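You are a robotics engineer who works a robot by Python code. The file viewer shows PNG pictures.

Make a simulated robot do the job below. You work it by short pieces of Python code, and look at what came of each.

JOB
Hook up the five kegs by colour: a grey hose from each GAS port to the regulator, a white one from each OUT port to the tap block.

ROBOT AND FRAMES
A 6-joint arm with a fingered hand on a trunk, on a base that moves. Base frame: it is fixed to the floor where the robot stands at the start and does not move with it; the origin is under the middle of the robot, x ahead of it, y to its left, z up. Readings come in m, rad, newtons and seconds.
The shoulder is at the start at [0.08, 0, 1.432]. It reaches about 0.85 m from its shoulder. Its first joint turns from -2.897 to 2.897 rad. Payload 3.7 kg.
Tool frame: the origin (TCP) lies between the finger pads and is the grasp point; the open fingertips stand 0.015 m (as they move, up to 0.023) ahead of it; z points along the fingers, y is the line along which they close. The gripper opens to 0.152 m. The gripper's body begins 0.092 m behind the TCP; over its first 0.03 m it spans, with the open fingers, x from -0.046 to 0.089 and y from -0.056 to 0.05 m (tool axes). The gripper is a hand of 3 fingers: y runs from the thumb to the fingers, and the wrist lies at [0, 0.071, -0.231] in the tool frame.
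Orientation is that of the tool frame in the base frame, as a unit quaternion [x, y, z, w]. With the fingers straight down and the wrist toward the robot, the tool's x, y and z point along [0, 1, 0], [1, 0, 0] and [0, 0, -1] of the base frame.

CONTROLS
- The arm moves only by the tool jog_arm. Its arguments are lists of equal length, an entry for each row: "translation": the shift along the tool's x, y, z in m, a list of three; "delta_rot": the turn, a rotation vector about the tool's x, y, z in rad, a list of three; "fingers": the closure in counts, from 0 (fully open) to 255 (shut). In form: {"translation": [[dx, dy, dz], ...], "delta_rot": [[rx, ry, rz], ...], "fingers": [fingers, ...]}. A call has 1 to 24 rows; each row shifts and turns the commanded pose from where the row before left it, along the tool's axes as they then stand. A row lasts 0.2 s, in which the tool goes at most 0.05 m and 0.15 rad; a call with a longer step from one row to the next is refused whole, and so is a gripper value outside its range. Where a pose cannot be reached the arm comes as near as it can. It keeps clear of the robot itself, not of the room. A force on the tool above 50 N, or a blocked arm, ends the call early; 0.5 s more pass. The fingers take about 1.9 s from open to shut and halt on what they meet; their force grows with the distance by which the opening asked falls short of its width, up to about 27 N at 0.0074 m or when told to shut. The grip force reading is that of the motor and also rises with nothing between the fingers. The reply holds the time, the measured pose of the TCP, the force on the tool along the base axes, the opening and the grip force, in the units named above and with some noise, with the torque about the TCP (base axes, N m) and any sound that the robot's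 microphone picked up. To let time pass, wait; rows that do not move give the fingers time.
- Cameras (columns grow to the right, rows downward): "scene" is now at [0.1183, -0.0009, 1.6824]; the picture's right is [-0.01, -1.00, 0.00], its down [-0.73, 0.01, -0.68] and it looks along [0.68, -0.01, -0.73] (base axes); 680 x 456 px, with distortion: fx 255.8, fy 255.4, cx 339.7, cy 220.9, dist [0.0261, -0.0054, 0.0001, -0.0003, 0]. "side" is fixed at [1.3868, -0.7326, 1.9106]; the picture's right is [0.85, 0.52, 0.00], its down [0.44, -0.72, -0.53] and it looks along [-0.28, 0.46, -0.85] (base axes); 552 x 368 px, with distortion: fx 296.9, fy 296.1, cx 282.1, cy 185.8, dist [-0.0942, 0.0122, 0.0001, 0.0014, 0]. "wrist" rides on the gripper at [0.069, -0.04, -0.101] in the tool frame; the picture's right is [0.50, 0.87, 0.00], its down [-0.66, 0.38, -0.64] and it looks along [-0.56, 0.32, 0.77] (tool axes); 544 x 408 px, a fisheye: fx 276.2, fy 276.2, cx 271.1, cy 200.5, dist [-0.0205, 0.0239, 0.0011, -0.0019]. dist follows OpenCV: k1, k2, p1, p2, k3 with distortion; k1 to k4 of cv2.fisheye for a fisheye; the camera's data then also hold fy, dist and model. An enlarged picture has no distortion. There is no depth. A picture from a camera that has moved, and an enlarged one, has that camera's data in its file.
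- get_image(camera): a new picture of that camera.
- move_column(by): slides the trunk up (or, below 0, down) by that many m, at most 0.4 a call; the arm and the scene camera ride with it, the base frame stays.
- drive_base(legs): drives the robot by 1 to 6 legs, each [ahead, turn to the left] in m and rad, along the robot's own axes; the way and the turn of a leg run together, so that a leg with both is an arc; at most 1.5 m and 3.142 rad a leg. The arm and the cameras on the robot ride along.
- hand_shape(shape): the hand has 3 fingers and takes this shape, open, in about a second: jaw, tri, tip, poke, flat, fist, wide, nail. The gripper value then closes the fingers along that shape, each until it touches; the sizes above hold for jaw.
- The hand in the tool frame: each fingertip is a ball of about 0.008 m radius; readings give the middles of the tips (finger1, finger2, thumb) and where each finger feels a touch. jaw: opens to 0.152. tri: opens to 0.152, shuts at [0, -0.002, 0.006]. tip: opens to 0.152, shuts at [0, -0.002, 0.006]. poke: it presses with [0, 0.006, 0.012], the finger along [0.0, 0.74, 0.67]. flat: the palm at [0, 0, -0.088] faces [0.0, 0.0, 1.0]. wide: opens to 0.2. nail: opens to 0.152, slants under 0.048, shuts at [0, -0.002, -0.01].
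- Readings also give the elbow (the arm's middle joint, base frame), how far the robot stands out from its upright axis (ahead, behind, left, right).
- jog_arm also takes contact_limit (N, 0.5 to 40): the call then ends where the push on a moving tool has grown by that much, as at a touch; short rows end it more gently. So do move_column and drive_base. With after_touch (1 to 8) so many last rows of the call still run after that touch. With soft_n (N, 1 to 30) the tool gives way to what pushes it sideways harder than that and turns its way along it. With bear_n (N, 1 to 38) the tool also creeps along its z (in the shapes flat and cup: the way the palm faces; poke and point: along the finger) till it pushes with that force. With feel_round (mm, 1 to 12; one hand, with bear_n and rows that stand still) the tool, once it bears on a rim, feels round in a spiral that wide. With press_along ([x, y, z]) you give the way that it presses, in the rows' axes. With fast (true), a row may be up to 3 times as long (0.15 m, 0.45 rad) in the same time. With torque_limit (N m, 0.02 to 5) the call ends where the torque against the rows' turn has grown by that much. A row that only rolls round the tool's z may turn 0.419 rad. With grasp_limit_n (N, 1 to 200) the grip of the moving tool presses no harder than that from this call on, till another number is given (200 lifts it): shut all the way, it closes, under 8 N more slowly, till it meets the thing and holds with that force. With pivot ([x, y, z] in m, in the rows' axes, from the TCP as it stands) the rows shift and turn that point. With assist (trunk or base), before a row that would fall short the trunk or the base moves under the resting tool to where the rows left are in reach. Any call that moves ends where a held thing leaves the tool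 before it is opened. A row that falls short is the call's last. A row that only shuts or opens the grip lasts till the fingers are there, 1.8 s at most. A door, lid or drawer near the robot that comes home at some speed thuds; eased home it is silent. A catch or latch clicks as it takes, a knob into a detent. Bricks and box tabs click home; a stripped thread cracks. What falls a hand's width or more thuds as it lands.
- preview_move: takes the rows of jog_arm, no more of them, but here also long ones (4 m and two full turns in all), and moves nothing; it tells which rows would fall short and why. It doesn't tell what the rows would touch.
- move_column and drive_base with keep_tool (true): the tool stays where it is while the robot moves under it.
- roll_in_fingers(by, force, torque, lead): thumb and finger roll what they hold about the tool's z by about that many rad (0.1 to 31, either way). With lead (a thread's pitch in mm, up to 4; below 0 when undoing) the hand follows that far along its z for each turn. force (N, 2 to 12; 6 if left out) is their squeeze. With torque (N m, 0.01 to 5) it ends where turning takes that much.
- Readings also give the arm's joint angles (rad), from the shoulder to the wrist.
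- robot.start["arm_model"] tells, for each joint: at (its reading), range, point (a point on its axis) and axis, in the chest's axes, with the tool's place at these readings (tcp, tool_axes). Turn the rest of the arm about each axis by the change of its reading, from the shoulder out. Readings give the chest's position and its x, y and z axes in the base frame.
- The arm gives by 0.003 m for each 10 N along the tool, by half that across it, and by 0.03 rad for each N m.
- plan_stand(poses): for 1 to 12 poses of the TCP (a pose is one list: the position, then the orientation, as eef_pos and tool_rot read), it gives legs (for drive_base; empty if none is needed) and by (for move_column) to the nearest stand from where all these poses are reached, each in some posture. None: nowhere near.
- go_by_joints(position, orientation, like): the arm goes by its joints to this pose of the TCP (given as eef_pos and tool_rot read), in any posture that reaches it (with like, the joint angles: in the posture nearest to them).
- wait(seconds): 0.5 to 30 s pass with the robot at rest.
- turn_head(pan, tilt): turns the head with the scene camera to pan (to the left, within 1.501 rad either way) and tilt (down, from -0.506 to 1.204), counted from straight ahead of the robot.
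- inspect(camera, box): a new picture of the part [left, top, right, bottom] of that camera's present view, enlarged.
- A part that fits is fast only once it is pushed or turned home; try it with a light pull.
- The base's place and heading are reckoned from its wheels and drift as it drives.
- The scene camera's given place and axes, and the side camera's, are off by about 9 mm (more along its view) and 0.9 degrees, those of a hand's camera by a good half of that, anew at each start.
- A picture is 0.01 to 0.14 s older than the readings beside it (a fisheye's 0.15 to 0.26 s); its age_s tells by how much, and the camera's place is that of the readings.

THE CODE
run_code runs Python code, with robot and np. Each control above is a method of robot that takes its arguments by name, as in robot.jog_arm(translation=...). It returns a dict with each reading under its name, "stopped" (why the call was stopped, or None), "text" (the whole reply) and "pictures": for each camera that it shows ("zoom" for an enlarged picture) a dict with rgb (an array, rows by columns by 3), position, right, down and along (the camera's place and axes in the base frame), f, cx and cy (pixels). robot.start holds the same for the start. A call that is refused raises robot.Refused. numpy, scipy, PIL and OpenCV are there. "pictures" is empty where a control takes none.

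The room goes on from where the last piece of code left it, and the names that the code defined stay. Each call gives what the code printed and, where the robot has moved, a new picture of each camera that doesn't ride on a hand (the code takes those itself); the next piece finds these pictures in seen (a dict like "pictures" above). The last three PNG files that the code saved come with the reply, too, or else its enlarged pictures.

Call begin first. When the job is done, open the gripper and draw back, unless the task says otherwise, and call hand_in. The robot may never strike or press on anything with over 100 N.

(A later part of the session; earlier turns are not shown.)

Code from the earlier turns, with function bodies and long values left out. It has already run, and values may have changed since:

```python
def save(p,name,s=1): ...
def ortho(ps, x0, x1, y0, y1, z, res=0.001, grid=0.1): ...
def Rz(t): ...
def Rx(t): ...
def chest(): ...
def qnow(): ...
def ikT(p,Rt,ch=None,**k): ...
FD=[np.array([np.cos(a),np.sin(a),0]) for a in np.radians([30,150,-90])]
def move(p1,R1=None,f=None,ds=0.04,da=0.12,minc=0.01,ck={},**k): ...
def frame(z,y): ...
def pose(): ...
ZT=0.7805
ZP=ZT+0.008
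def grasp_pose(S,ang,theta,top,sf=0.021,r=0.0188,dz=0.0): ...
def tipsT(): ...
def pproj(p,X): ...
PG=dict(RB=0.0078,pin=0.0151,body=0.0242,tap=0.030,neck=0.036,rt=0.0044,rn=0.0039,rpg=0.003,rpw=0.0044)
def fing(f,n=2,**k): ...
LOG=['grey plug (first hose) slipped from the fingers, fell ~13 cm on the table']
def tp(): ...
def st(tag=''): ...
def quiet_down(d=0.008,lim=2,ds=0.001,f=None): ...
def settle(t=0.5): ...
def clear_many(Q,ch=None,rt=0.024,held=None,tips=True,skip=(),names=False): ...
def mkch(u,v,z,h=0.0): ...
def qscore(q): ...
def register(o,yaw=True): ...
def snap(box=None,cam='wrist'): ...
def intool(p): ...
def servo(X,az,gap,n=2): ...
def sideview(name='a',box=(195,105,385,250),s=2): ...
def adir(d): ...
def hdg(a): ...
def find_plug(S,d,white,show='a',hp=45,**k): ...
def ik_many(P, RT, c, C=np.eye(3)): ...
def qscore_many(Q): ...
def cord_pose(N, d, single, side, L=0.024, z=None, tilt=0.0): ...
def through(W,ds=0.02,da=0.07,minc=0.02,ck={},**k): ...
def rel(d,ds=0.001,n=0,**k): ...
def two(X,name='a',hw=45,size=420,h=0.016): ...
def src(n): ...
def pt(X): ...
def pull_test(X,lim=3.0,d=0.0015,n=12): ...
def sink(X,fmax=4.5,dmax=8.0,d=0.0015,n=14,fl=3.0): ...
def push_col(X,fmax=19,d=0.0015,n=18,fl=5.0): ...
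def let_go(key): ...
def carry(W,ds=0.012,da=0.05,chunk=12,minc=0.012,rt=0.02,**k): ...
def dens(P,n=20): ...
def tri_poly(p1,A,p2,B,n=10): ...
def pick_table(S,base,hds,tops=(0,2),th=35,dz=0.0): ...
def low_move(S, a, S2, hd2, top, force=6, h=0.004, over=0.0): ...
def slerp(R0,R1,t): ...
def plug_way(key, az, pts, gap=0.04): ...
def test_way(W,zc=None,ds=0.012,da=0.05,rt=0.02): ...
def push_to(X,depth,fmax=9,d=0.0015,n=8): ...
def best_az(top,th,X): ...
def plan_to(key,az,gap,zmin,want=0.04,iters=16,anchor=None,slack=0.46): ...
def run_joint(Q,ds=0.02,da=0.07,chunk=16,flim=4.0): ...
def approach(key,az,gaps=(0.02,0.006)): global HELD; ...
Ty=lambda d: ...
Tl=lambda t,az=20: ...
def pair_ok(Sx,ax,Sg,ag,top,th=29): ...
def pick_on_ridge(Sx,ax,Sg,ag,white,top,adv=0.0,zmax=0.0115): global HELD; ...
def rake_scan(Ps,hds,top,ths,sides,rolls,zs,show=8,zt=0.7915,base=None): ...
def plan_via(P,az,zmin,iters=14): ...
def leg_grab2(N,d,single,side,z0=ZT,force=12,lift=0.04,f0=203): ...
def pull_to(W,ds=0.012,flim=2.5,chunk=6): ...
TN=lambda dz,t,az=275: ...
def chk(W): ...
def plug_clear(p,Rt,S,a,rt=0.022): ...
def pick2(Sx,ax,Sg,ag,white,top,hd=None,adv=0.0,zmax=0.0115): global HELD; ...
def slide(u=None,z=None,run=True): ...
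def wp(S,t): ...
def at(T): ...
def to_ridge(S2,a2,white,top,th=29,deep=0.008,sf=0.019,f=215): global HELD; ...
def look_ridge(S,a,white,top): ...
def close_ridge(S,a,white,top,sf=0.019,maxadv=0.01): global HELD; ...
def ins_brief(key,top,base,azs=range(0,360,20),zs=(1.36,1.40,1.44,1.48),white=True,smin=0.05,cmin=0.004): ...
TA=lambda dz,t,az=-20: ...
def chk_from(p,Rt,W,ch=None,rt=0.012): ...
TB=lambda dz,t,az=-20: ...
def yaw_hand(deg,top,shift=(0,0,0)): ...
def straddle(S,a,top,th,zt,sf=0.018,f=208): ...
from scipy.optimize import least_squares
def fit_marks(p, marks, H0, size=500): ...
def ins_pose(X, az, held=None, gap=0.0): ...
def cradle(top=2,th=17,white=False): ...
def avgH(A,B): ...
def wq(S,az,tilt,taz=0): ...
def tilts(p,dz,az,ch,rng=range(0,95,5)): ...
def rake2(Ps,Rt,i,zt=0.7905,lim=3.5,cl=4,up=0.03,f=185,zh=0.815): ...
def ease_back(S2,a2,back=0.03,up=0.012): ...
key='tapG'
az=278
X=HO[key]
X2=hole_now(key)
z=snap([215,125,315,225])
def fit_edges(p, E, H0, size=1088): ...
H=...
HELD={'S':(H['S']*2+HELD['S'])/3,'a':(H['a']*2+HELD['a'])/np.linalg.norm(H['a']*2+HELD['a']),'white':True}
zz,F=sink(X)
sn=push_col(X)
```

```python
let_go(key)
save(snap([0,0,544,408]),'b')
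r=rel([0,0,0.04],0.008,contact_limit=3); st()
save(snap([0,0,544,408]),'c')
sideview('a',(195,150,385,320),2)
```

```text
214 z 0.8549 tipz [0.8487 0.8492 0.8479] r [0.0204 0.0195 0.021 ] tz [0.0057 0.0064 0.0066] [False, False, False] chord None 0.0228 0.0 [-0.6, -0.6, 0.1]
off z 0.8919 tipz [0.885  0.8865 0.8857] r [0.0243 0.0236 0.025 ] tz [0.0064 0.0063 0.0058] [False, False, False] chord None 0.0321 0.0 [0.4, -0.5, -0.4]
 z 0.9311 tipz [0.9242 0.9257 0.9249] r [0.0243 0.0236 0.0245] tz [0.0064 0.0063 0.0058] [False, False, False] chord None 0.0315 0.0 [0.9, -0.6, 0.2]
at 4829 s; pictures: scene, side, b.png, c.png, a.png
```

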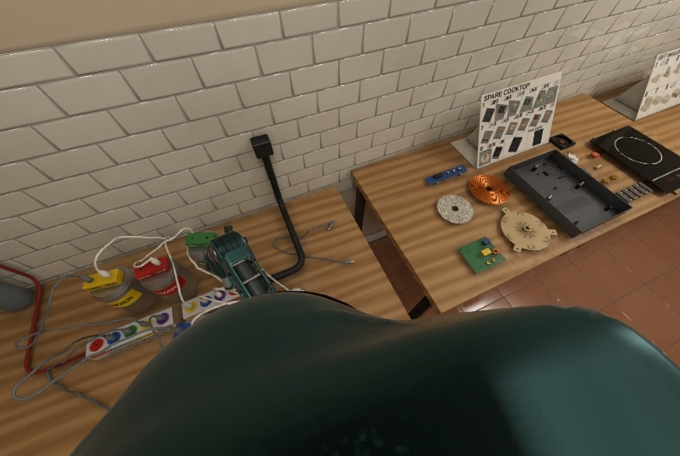

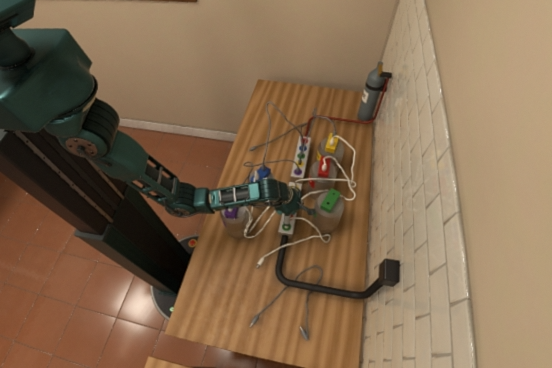

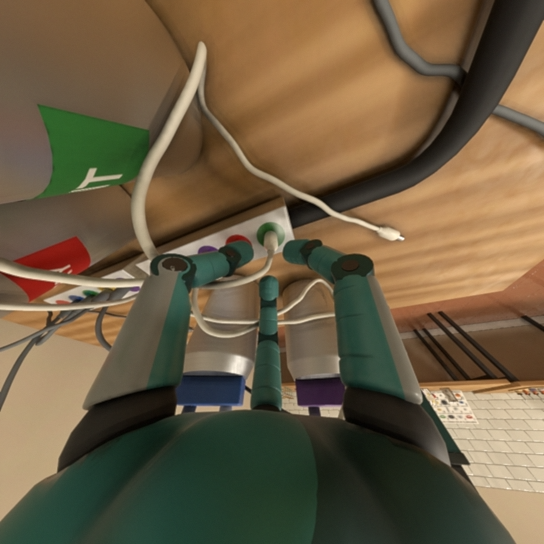

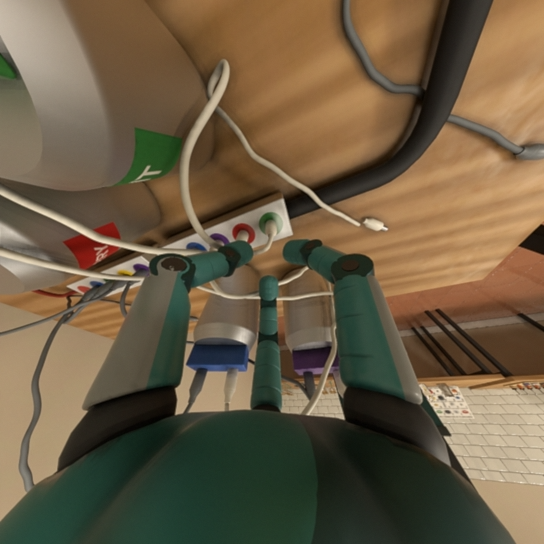

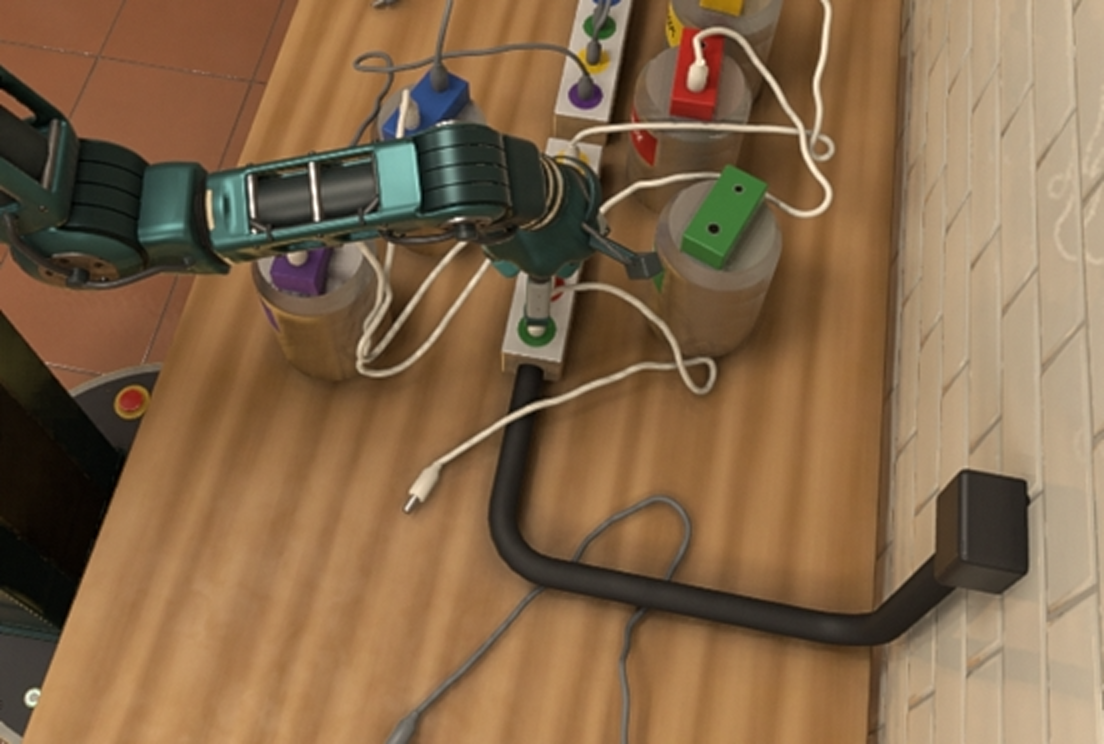

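```python
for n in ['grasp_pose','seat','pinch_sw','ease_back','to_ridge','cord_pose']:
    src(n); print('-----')
tiles=[snap([220,215,340,295],'side'),snap([220,270,340,350],'side')]
save(ortho(tiles,0.72,1.22,-1.15,-0.66,ZP,0.0006,0.05),'a')
```

```text
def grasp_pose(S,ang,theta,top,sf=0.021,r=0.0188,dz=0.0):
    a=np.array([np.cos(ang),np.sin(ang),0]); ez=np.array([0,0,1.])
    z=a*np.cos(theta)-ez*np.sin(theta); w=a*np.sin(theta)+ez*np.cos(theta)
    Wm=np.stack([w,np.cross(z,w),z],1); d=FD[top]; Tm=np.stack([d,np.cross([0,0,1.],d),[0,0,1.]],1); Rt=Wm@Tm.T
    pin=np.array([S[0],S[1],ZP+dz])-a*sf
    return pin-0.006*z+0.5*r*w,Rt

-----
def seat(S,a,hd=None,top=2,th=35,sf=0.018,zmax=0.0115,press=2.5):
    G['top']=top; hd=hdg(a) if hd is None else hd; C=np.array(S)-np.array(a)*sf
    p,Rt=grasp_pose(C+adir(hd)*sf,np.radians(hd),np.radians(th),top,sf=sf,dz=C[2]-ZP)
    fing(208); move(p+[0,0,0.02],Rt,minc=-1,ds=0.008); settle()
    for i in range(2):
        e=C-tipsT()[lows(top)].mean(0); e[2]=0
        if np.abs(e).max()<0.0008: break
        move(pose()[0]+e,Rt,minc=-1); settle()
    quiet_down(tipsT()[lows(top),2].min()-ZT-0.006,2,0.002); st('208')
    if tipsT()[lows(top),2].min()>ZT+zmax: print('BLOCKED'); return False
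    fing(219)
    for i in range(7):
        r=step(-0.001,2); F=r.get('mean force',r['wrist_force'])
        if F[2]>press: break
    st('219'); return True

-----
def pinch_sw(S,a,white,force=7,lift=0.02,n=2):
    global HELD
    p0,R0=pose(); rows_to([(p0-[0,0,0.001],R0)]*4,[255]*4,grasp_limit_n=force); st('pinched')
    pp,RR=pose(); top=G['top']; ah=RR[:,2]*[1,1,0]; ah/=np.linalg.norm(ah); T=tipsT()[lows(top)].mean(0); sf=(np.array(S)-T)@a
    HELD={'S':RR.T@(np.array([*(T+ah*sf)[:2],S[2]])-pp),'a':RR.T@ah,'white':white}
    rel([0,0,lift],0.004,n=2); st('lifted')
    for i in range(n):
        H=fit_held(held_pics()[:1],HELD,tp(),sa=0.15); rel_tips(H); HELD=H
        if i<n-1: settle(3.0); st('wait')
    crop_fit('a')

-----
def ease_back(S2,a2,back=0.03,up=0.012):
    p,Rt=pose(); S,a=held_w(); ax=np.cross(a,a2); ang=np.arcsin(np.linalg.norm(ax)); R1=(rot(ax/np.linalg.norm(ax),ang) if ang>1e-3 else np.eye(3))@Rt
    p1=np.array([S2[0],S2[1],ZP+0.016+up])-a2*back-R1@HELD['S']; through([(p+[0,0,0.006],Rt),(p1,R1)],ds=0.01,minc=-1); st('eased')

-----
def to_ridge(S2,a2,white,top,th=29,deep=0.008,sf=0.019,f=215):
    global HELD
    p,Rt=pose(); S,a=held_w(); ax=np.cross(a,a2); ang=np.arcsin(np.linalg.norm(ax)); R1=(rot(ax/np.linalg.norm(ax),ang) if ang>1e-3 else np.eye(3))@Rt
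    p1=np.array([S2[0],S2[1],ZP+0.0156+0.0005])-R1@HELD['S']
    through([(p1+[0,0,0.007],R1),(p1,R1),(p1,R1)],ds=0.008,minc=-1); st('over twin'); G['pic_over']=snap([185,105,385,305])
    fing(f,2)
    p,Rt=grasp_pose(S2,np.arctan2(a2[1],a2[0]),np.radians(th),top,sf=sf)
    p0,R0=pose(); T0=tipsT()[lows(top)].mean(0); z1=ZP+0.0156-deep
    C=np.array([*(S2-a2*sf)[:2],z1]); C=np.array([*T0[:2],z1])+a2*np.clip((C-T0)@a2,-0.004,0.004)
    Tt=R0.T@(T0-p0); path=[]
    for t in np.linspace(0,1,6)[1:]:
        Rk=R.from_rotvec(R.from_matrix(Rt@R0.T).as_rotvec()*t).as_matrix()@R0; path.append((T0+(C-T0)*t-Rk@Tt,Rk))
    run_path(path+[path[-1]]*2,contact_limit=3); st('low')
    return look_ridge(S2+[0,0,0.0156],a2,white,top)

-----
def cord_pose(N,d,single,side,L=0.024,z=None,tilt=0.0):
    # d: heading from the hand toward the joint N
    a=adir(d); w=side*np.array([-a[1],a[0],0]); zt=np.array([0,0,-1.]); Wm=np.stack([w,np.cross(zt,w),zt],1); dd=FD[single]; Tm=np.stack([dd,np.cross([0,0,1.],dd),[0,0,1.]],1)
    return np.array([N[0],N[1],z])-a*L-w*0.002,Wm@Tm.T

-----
at 4829 s; pictures: a.png
```

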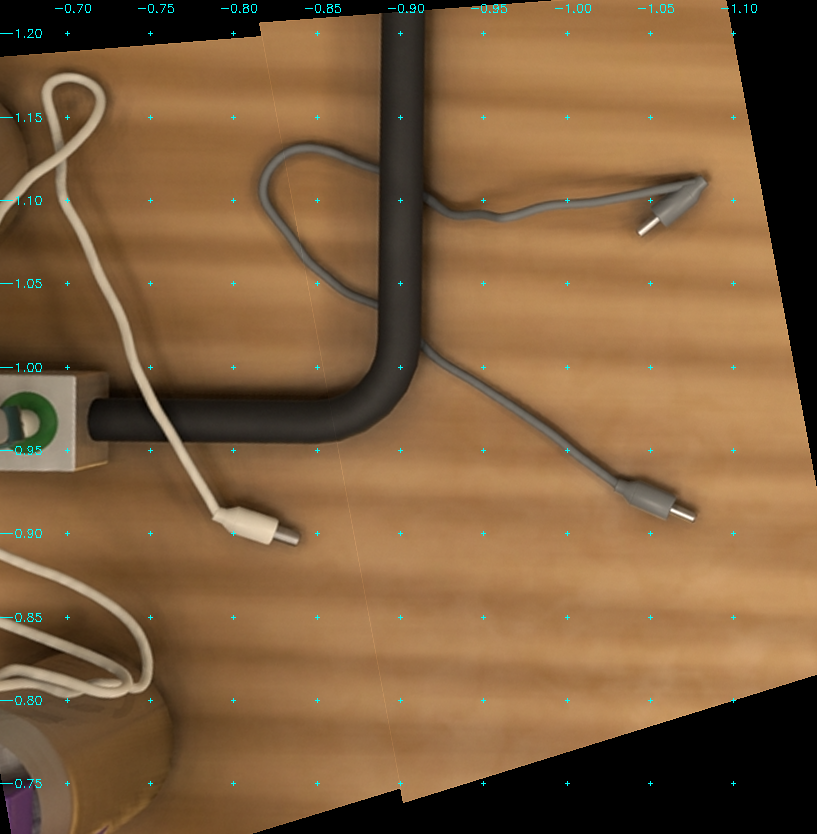

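```python
r=rel([0,0,0.06],0.012,contact_limit=3)
def cage_pose(S,a,single,side,z,off=0.0045):
    C=np.array(S)-np.array(a)*0.013; p,Rt=cord_pose(C,hdg(a),single,side,L=0,z=z); w=Rt@FD[single]
    return np.array([C[0],C[1],z])-w*off,Rt
S=np.array([0.901,-0.825,ZP]); a=adir(254)
for side in (1,-1):
  for single in (0,1,2):
    for (Sx,ax) in ((S,a),(np.array([0.84,-1.075,ZP]),adir(250))):
        p,Rt=cage_pose(Sx,ax,single,side,ZT+0.015)
        for zc in (1.36,1.40,1.44,1.48):
            ch=mkch(0.484,-0.82,zc); Q=[q for q in ikT(p,Rt,ch) if q[4]<0]
            if Q and side==-1: print(side,single,round(hdg(Rt@FD[single])),Sx[:2],zc,round(qscore(Q[0]),2),clear_many(np.array(Q[:1]),ch,rt=0.028,tips=False,names=True,skip=('table',)),Q[0].round(2))
print(qnow().round(2),chest()[0])
```

```text
-1 0 164 [ 0.901 -0.825] 1.36 0.34 (-0.0121, 'plugPo', 'fore', 0) [-0.22  0.11  1.6  -0.7  -1.66 -1.68]
-1 0 164 [ 0.901 -0.825] 1.4 0.46 (-0.0061, 'plugPo', 'fore', 0) [-0.22  0.12  1.44 -0.7  -1.55 -1.58]
-1 0 164 [ 0.901 -0.825] 1.44 0.55 (0.0058, 'plugPo', 'fore', 0) [-0.22  0.15  1.24 -0.71 -1.42 -1.47]
-1 0 164 [ 0.901 -0.825] 1.48 0.38 (0.0099, 'black', 'f2m', 0) [-0.22  0.21  0.99 -0.74 -1.28 -1.34]
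-1 0 160 [ 0.84  -1.075] 1.36 0.73 (0.1108, 'kegP', 'elbow', 0) [ 0.57  0.07  1.65 -0.52 -1.25 -2.27]
-1 0 160 [ 0.84  -1.075] 1.4 0.72 (0.1173, 'self', 'elbow', 0) [ 0.57  0.08  1.49 -0.55 -1.11 -2.18]
-1 0 160 [ 0.84  -1.075] 1.44 0.59 (0.1252, 'self', 'elbow', 0) [ 0.57  0.11  1.29 -0.61 -0.98 -2.08]
-1 0 160 [ 0.84  -1.075] 1.48 0.43 (0.1406, 'self', 'elbow', 0) [ 0.57  0.16  1.06 -0.69 -0.83 -1.94]
-1 1 164 [ 0.901 -0.825] 1.36 0.7 (0.0099, 'black', 'tm', 0) [ 0.14 -0.01  1.74  0.56 -1.3   2.2 ]
-1 1 164 [ 0.901 -0.825] 1.4 0.79 (0.0099, 'black', 'tm', 0) [ 0.14  0.    1.58  0.58 -1.17  2.11]
-1 1 164 [ 0.901 -0.825] 1.44 0.66 (0.0099, 'black', 'tm', 0) [ 0.14  0.03  1.4   0.63 -1.04  2.01]
-1 1 164 [ 0.901 -0.825] 1.48 0.51 (0.0099, 'black', 'tm', 0) [ 0.14  0.07  1.17  0.7  -0.91  1.88]
-1 1 160 [ 0.84  -1.075] 1.36 0.34 (0.1312, 'self', 'elbow', 0) [ 0.9   0.21  1.46  0.7  -1.67  1.62]
-1 1 160 [ 0.84  -1.075] 1.4 0.46 (0.134, 'self', 'elbow', 0) [ 0.9   0.23  1.29  0.7  -1.55  1.52]
-1 1 160 [ 0.84  -1.075] 1.44 0.44 (0.1419, 'self', 'elbow', 0) [ 0.9   0.27  1.07  0.71 -1.41  1.4 ]
-1 1 160 [ 0.84  -1.075] 1.48 0.23 (0.1436, 'black', 'tk1', 0) [ 0.9   0.35  0.77  0.74 -1.25  1.25]
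-1 2 164 [ 0.901 -0.825] 1.44 0.1 (0.0099, 'black', 'f1m', 0) [ 0.03  0.44  0.78  0.17 -1.91  0.25]
-1 2 160 [ 0.84  -1.075] 1.44 -0.05 (0.1436, 'black', 'f1k1', 0) [ 0.65  0.65  0.38 -0.2  -1.71 -0.26]
[-0.21  0.26  1.76  0.3  -1.4   2.76] [ 0.47574931 -0.82213574  1.463     ]
at 4832 s; pictures: scene, side
```

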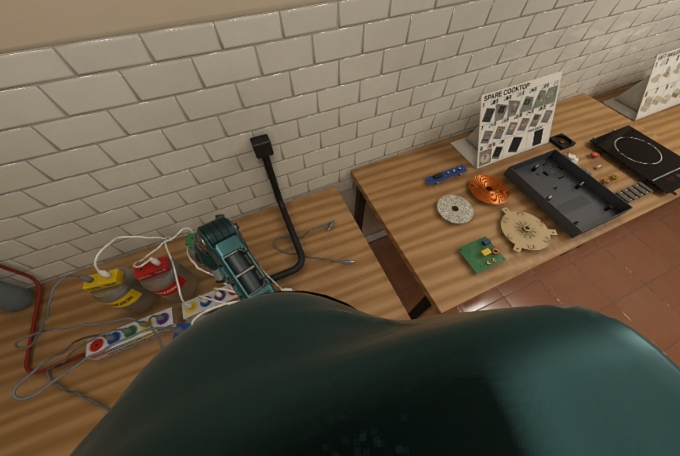

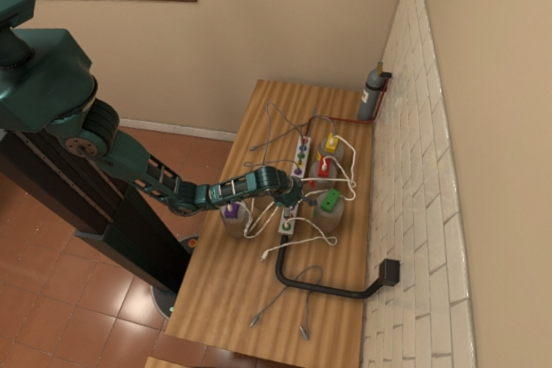

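```python
p,Rt=cage_pose(S,a,1,-1,ZT+0.10)
p0,R0=pose()
move([0.93,-0.84,0.99],slerp(R0,Rt,0.6),ds=0.02,da=0.08,ck={'rt':0.026})
move(p,Rt,ds=0.015,da=0.08,ck={'rt':0.026}); settle()
slide(z=1.42)
fing(150)
save(snap([100,20,444,320]),'b',1.5)
sideview('c',(195,150,385,320),2)
```

```text
slide (0.0545, 'kegP', 'f2k1', 0) [ 0.14  0.02  1.8   0.54 -1.37  2.25]
slid z 0.8804 tipz [0.8742 0.874  0.8741] r [0.0243 0.0236 0.0251] tz [0.0064 0.0063 0.0063] [False, False, False] chord None 0.0327 0.1 [-0.5, -1.0, 0.6]
[ 0.477 -0.821  0.005] [ 0.477 -0.822  1.42 ] [0.0017 0.0001 0.0004]
at 4839 s; pictures: scene, side, b.png, c.png
```

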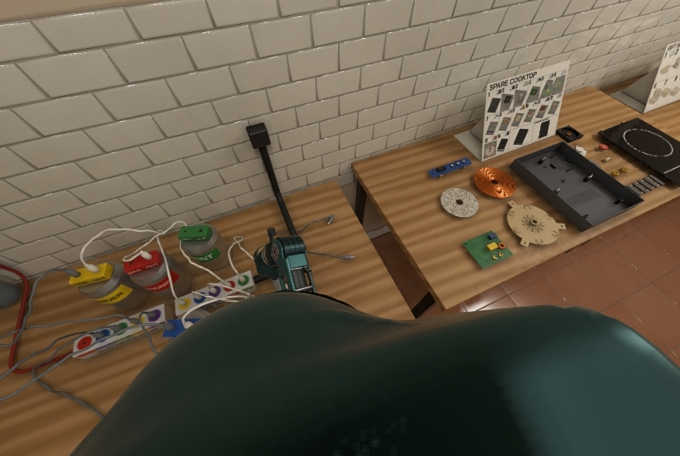

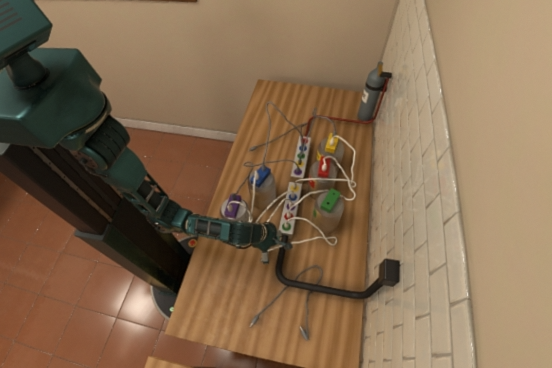

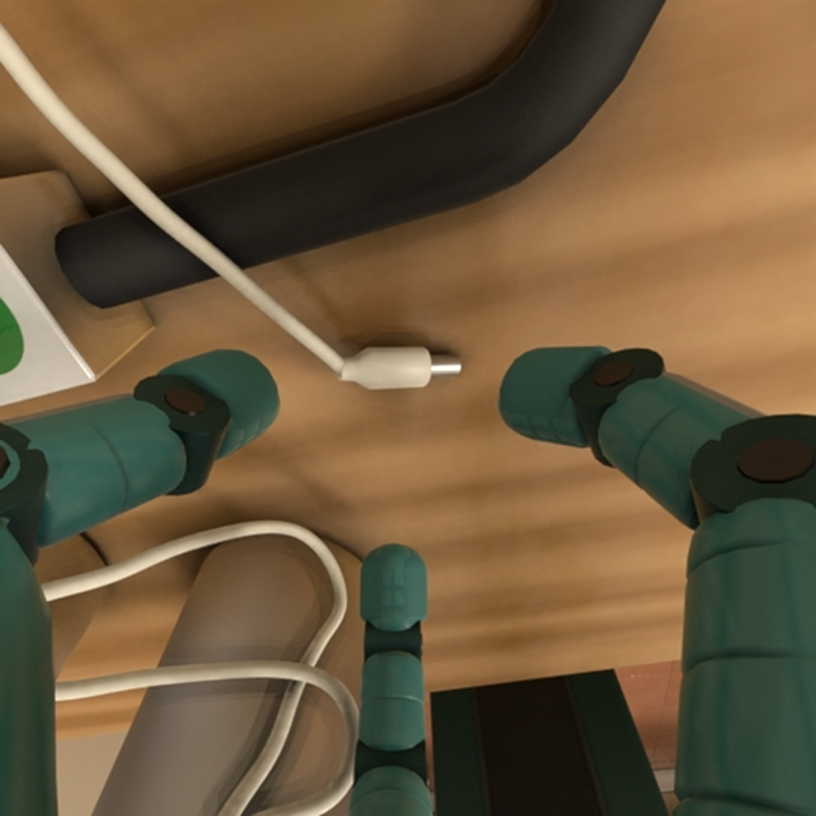

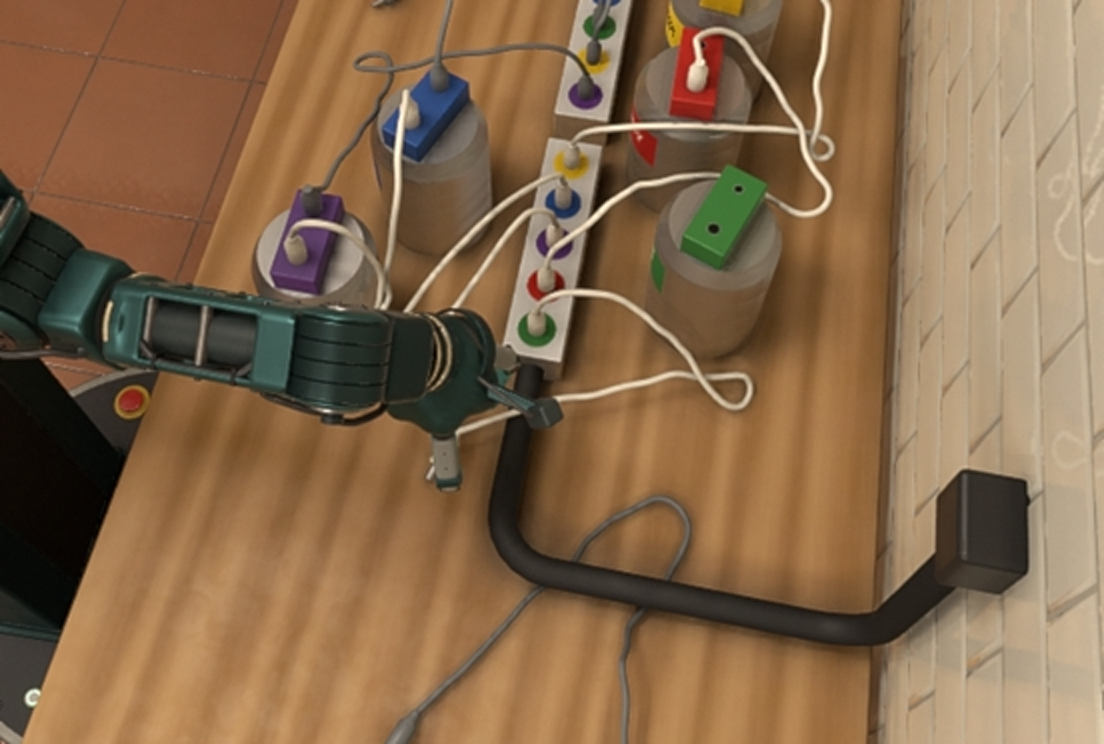

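```python
S,a=find_plug(S,254,True,'a')
fing(190); st()
p,Rt=cage_pose(S,a,1,-1,ZT+0.04)
move(p,Rt,ds=0.01,minc=0.002,ck={'rt':0.028,'tips':False},contact_limit=3); settle(); st()
S,a=find_plug(S,hdg(a),True,'b',sp=0.002)
save(snap([150,60,390,300]),'c')
```

```text
plug [ 0.898  -0.8239  0.7895] -103.3 0.483
 z 0.8804 tipz [0.8749 0.8758 0.8743] r [0.0256 0.024  0.0275] tz [0.0057 0.0045 0.0061] [False, False, False] chord None 0.0381 0.1 [-0.3, -0.3, -0.2]
 z 0.8192 tipz [0.8133 0.8133 0.8135] r [0.0275 0.0282 0.0283] tz [0.0058 0.0058 0.0058] [False, False, False] chord None 0.0379 0.0 [1.0, -0.4, 0.7]
plug [ 0.8994 -0.8248  0.7895] -103.7 0.499
at 4844 s; pictures: scene, side, a.png, b.png, c.png
```

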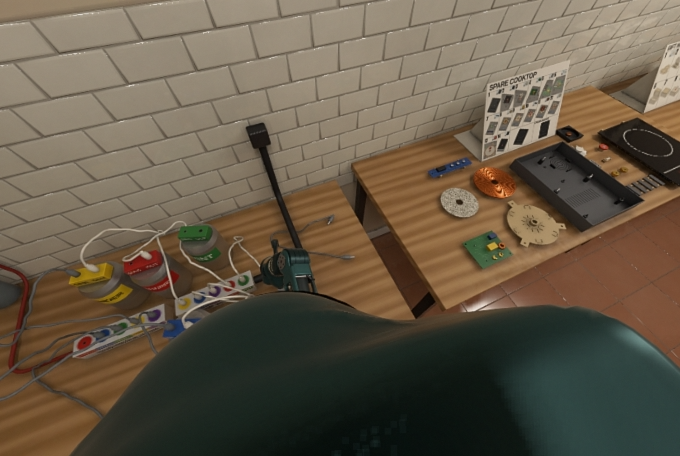

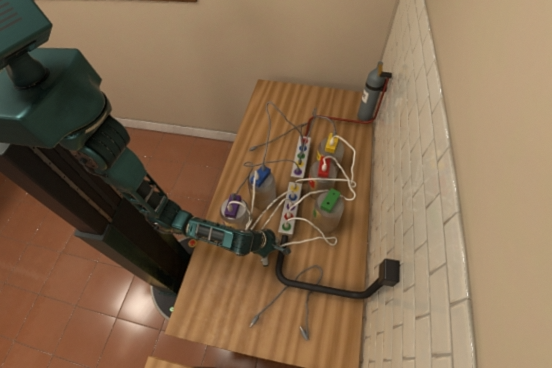

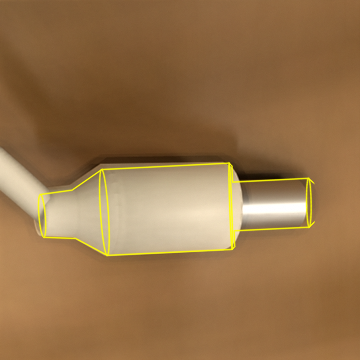

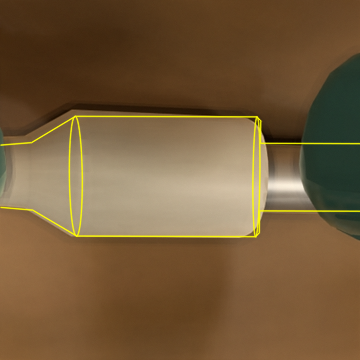

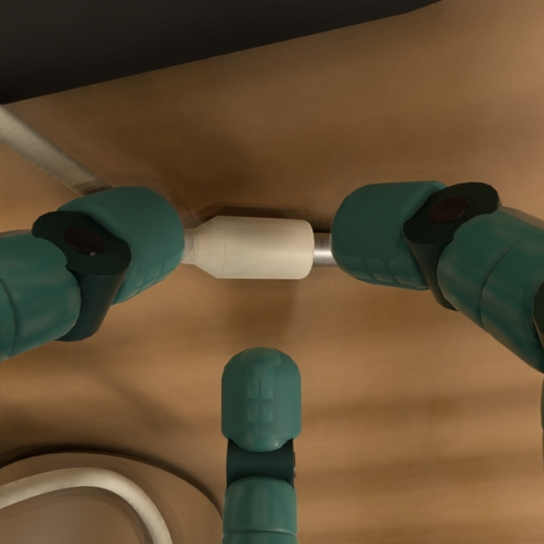

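```python
fing(198)
p,Rt=cage_pose(S+a*0.001,a,1,-1,ZT+0.032,off=0.004)
move(p,Rt,ds=0.005,minc=0.0,ck={'rt':0.026,'tips':False},contact_limit=3); settle()
for i in range(2):
    e=p-tipsT().mean(0); e[2]=0
    if np.abs(e).max()<0.0008: break
    move(pose()[0]+e,Rt,minc=-1); settle()
quiet_down(0.022,2.5,0.002); st('down'); A=snap([150,60,390,300])
fing(255,5,grasp_limit_n=6); st('shut'); B=snap([150,60,390,300])
rel([0,0,0.005],0.002,n=2); st('up'); C_=snap([150,60,390,300])
save(np.hstack([A['rgb'],B['rgb'],C_['rgb']]),'a')
```

```text
down z 0.8026 tipz [0.7968 0.7974 0.7965] r [0.025  0.0248 0.0247] tz [0.0056 0.0054 0.0062] [False, False, True] chord None 0.0336 0.1 [-0.5, 0.4, 0.7]
shut z 0.8027 tipz [0.7973 0.7964 0.7978] r [0.0126 0.0177 0.021 ] tz [0.0053 0.0064 0.0049] [True, True, True] chord 26.3 0.0233 4.2 [0.5, -0.4, 0.7]
up z 0.8073 tipz [0.8019 0.801  0.8021] r [0.0126 0.0177 0.0204] tz [0.0053 0.0064 0.0052] [True, True, True] chord 25.5 0.0226 4.1 [-1.1, -1.1, 0.1]
at 4853 s; pictures: scene, side, a.png
```

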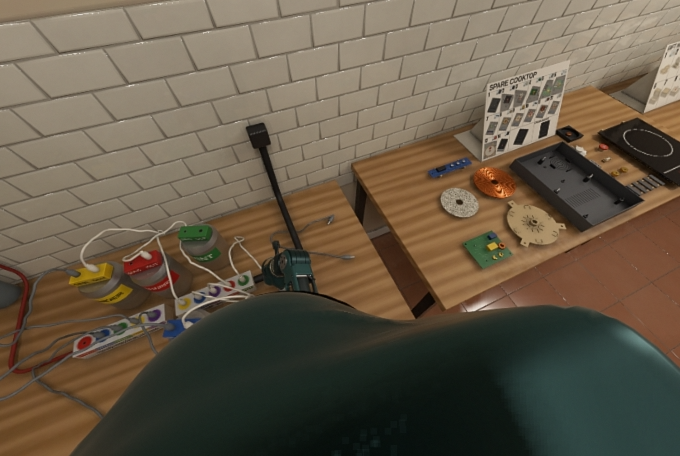

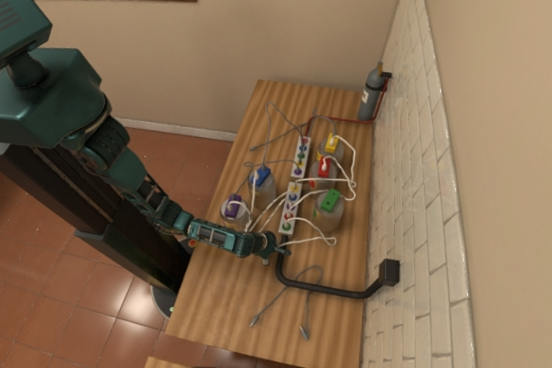

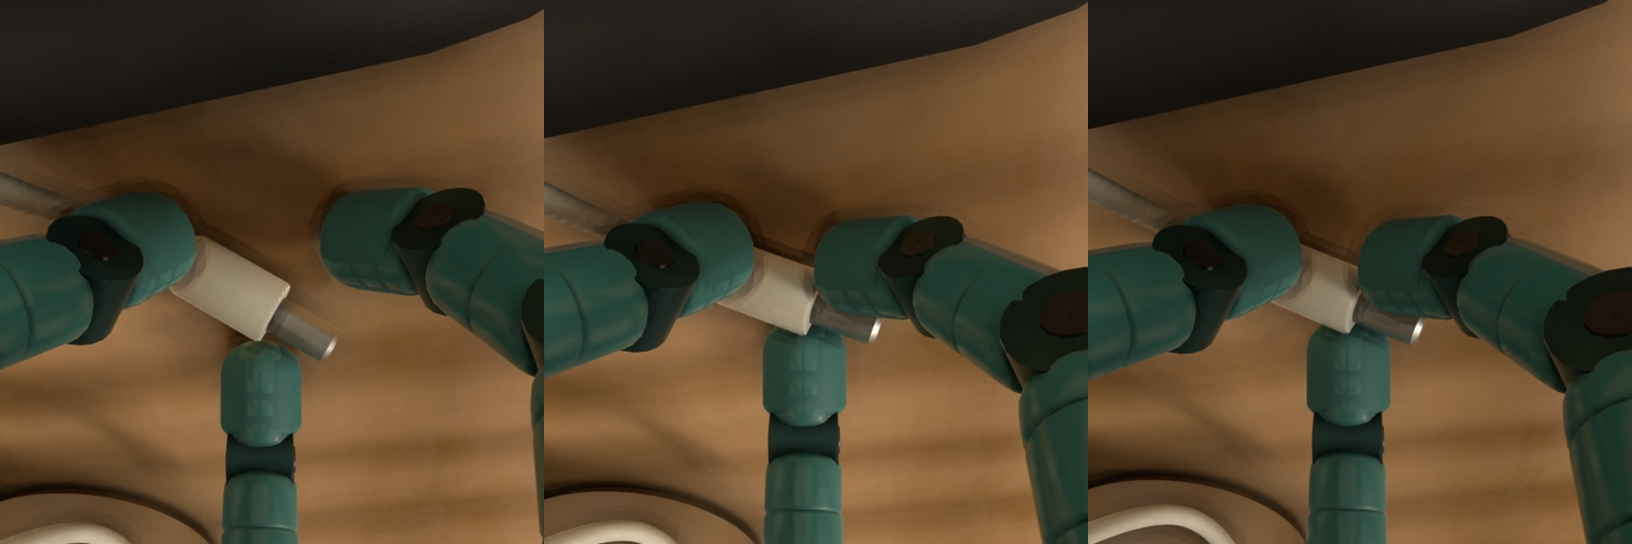

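```python
p0,R0=pose()
r=through([(p0+[-0.01,-0.04,-0.002],R0)],ds=0.006,minc=-1,ck={'tips':False}); st('1'); A=snap([150,60,390,300])
r=through([(p0+[-0.02,-0.10,-0.002],R0)],ds=0.006,minc=-1,ck={'tips':False}); st('2'); B=snap([150,60,390,300])
save(np.hstack([A['rgb'],B['rgb']]),'a')
sideview('c',(195,170,385,340),2)
```

```text
1 z 0.8062 tipz [0.8008 0.7999 0.801 ] r [0.0126 0.0177 0.0204] tz [0.0053 0.0064 0.0052] [True, True, True] chord 26.7 0.0226 4.2 [-0.3, -0.3, -0.8]
2 z 0.8049 tipz [0.7995 0.7986 0.7997] r [0.0126 0.0177 0.0204] tz [0.0053 0.0064 0.0052] [True, True, True] chord 26.2 0.0226 4.2 [0.1, -0.4, 0.2]
at 4857 s; pictures: scene, side, a.png, c.png
```

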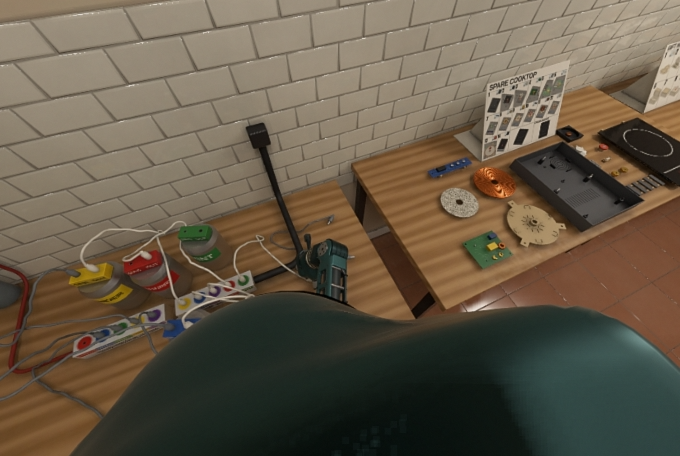

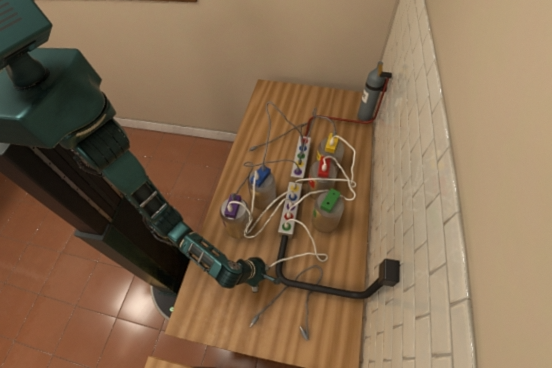

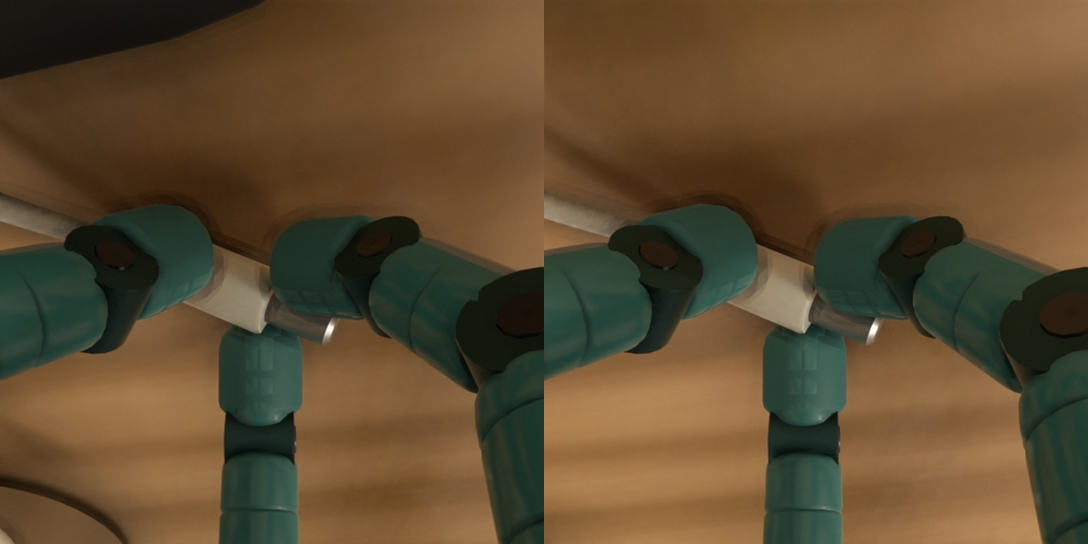

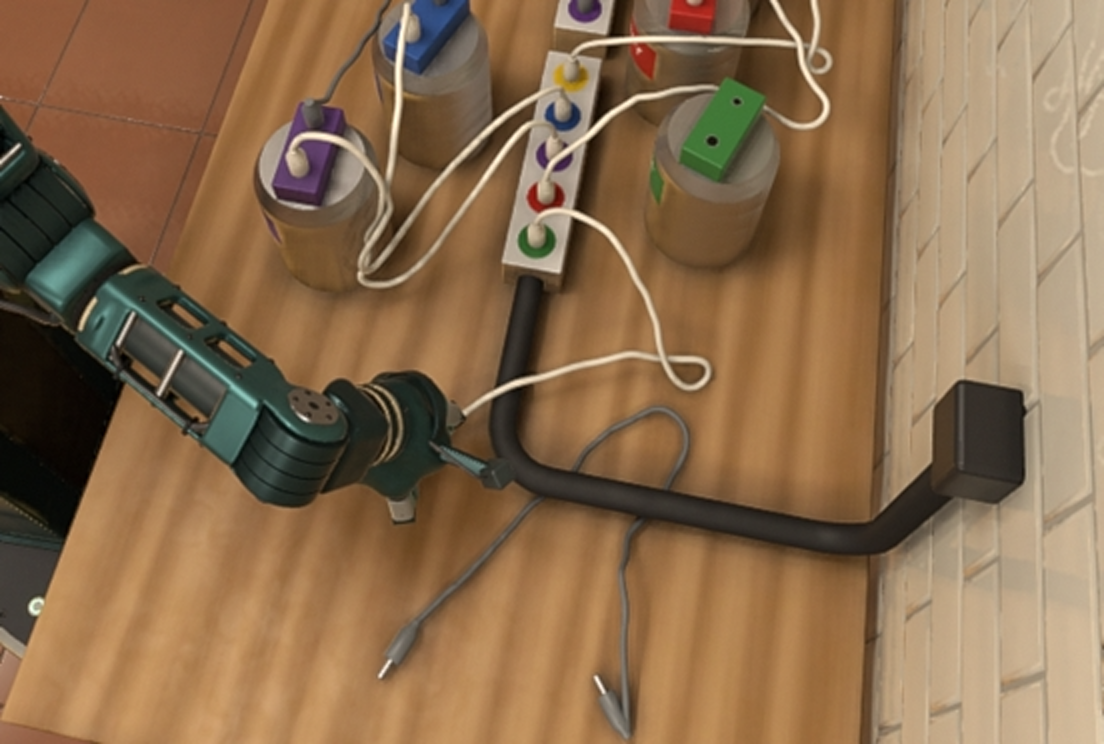

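```python
p0,R0=pose()
R1=Rz(np.radians(15))@R0
r=through([(np.array([0.846,-1.062,p0[2]]),R1)],ds=0.007,minc=-1,ck={'tips':False}); st('there'); A=snap([150,60,390,300])
quiet_down(0.004,2.0,0.001); st('down')
fing(205,3); rel([0,0,0.03],0.005,n=1); fing(120); settle(); st()
B=snap([150,60,390,300]); save(np.hstack([A['rgb'],B['rgb']]),'a')
rel([0,0,0.05],0.01,n=1)
sideview('c',(195,170,385,340),2)
```

```text
there z 0.804 tipz [0.7986 0.7977 0.7988] r [0.0126 0.0166 0.0204] tz [0.0053 0.0063 0.0052] [True, True, True] chord 27.0 0.0226 3.9 [0.4, 0.0, 0.3]
down z 0.8028 tipz [0.7974 0.7966 0.798 ] r [0.0126 0.0178 0.021 ] tz [0.0053 0.0062 0.0048] [True, True, True] chord 26.0 0.0225 4.9 [0.5, 1.2, 0.4]
 z 0.8336 tipz [0.8275 0.828  0.827 ] r [0.0484 0.0487 0.0481] tz [0.0059 0.0059 0.0066] [False, False, False] chord None 0.0798 0.1 [0.1, -0.6, -1.0]
at 4870 s; pictures: scene, side, a.png, c.png
```

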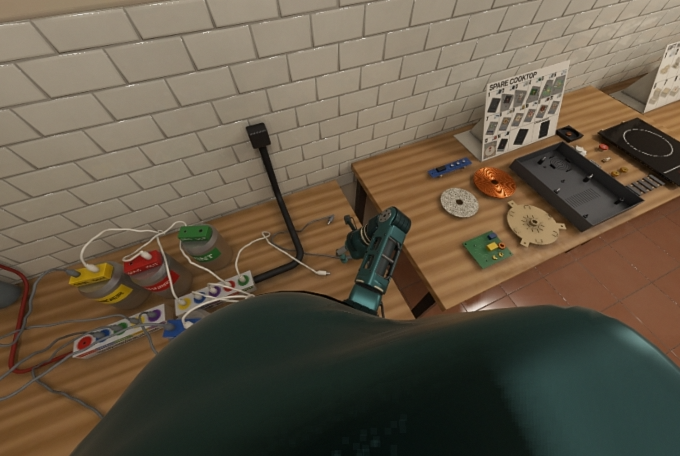

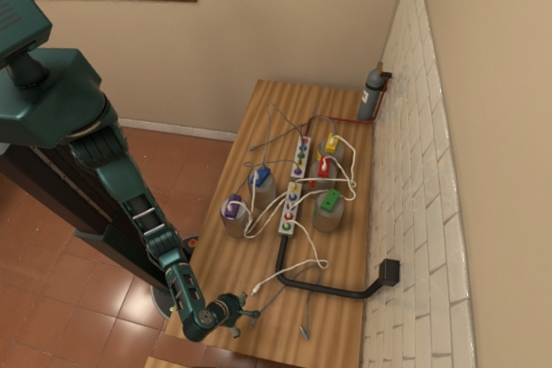

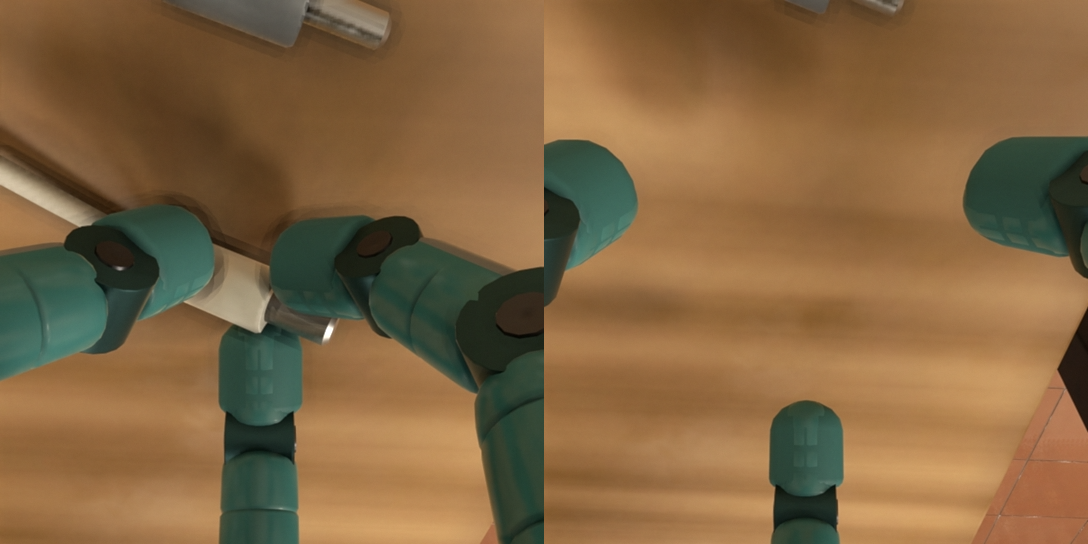

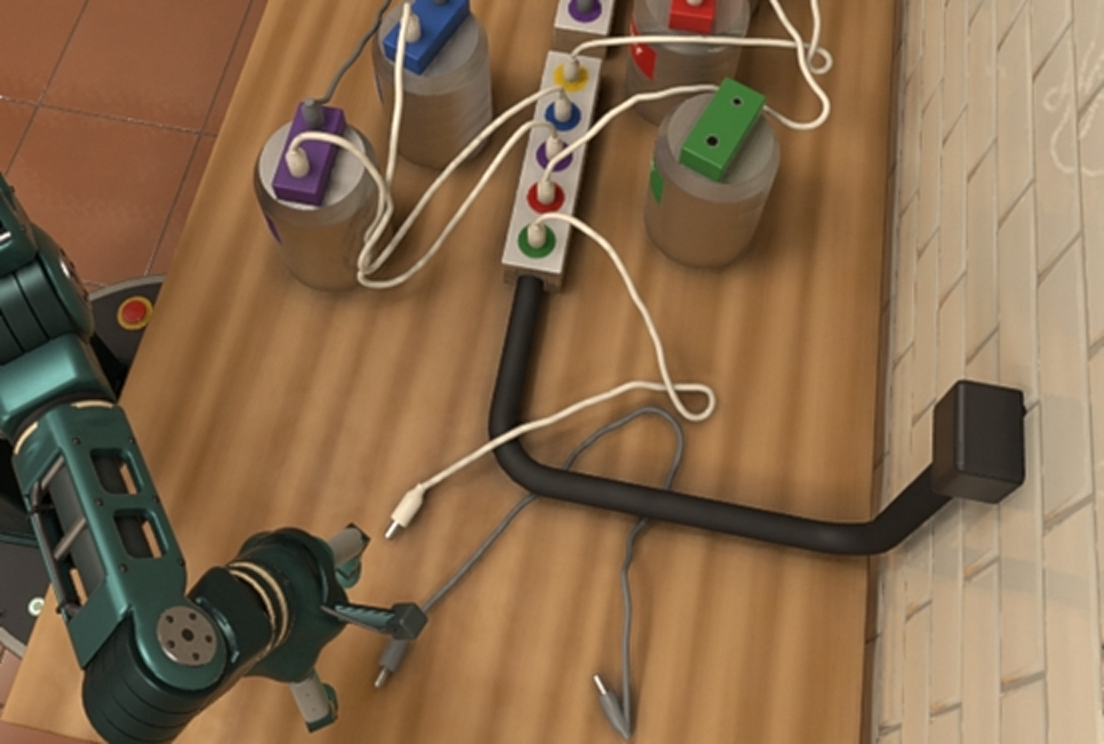

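```python
LOG.append('W5 2nd plug sprang back 12 cm along the table after release')
tiles=[snap([220,215,340,295],'side'),snap([220,270,340,350],'side')]
save(ortho(tiles,0.72,1.22,-1.15,-0.66,ZP,0.0006,0.05),'a')
def pick_scan(S,hds,tops=(0,2),us=(0.42,0.48,0.54),v=-0.82,zs=(1.22,1.26,1.30,1.34,1.38,1.42,1.46),ths=(35,29)):
    for top in tops:
        row=[]
        for hd in hds:
            P=[];RT=[]
            for th,dz in zip(ths,(0,0.0076)):
                p,Rt=grasp_pose([S[0],S[1],ZP],np.radians(hd),np.radians(th),top,dz=dz); P.append(p); RT.append(Rt)
            best=None
            for u in us:
                for z in zs:
                    Q=ik_many(np.array(P),np.array(RT),np.array([u,v,z])); s=qscore_many(Q).min()
                    if not s>0.04 or Q[:,1].min()<-0.32: continue
                    cl=clear_many(Q,mkch(u,v,z),rt=0.02,tips=False,names=True,skip=('table',)); sc=min(s,0.25)+min(cl[0],0.015)*25
                    if best is None or sc>best[0]: best=(sc,s,cl,u,z,Q[0,5])
            row.append('%d:-'%hd if best is None else '%d:%.2f c%d(%s/%s) u%.2f z%.2f q6 %.1f'%(hd,best[1],best[2][0]*1000,best[2][1],best[2][2],best[3],best[4],best[5]))
        print(np.round(S,3),'top',top,' | '.join(row))
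for S_ in ((0.885,-0.945),(0.84,-0.93),(0.86,-0.98)):
    pick_scan(S_,(200,215,230,245,260,275,290))
```

```text
[ 0.885 -0.945] top 0 200:0.20 c-6(black/f2p) u0.54 z1.34 q6 -2.7 | 215:0.17 c2(black/palm) u0.54 z1.38 q6 -2.8 | 230:0.16 c1(black/palm) u0.54 z1.42 q6 -2.8 | 245:0.11 c-8(black/tp) u0.54 z1.46 q6 -2.8 | 260:0.07 c-19(plugPo/fore) u0.48 z1.46 q6 -2.9 | 275:0.44 c-48(kegP/wrist) u0.42 z1.22 q6 2.3 | 290:0.48 c-32(kegP/wrist) u0.42 z1.22 q6 2.1
[ 0.885 -0.945] top 2 200:- | 215:- | 230:- | 245:- | 260:- | 275:0.05 c-61(kegP/fore) u0.54 z1.22 q6 -1.7 | 290:0.42 c-82(kegP/wrist) u0.42 z1.22 q6 -1.7
[ 0.84 -0.93] top 0 200:0.25 c2(black/palm) u0.54 z1.38 q6 -2.6 | 215:0.17 c5(black/tb) u0.54 z1.42 q6 -2.6 | 230:0.05 c10(plugPo/fore) u0.54 z1.46 q6 -2.6 | 245:0.17 c-25(plugPo/fore) u0.54 z1.46 q6 -2.8 | 260:0.12 c-50(kegP/fore) u0.42 z1.30 q6 2.8 | 275:0.41 c-58(kegP/wrist) u0.42 z1.22 q6 2.4 | 290:0.36 c-22(kegP/wrist) u0.42 z1.22 q6 2.1
[ 0.84 -0.93] top 2 200:- | 215:- | 230:- | 245:- | 260:- | 275:0.04 c-85(kegP/fore) u0.42 z1.34 q6 -1.1 | 290:0.32 c-83(kegP/wrist) u0.42 z1.22 q6 -1.7
[ 0.86 -0.98] top 0 200:0.13 c14(black/f2b) u0.54 z1.34 q6 -2.8 | 215:0.10 c8(black/palm) u0.54 z1.38 q6 -2.9 | 230:0.09 c6(black/palm) u0.54 z1.42 q6 -2.9 | 245:0.09 c7(plugPo/fore) u0.54 z1.46 q6 -2.9 | 260:0.09 c-18(kegP/fore) u0.54 z1.34 q6 2.8 | 275:0.50 c-28(kegP/wrist) u0.42 z1.22 q6 2.3 | 290:0.40 c3(kegP/wrist) u0.42 z1.22 q6 1.9
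[ 0.86 -0.98] top 2 200:- | 215:- | 230:- | 245:- | 260:- | 275:0.12 c-58(kegP/fore) u0.54 z1.22 q6 -1.7 | 290:0.50 c-76(kegP/wrist) u0.42 z1.22 q6 -1.7
at 4870 s; pictures: a.png
```

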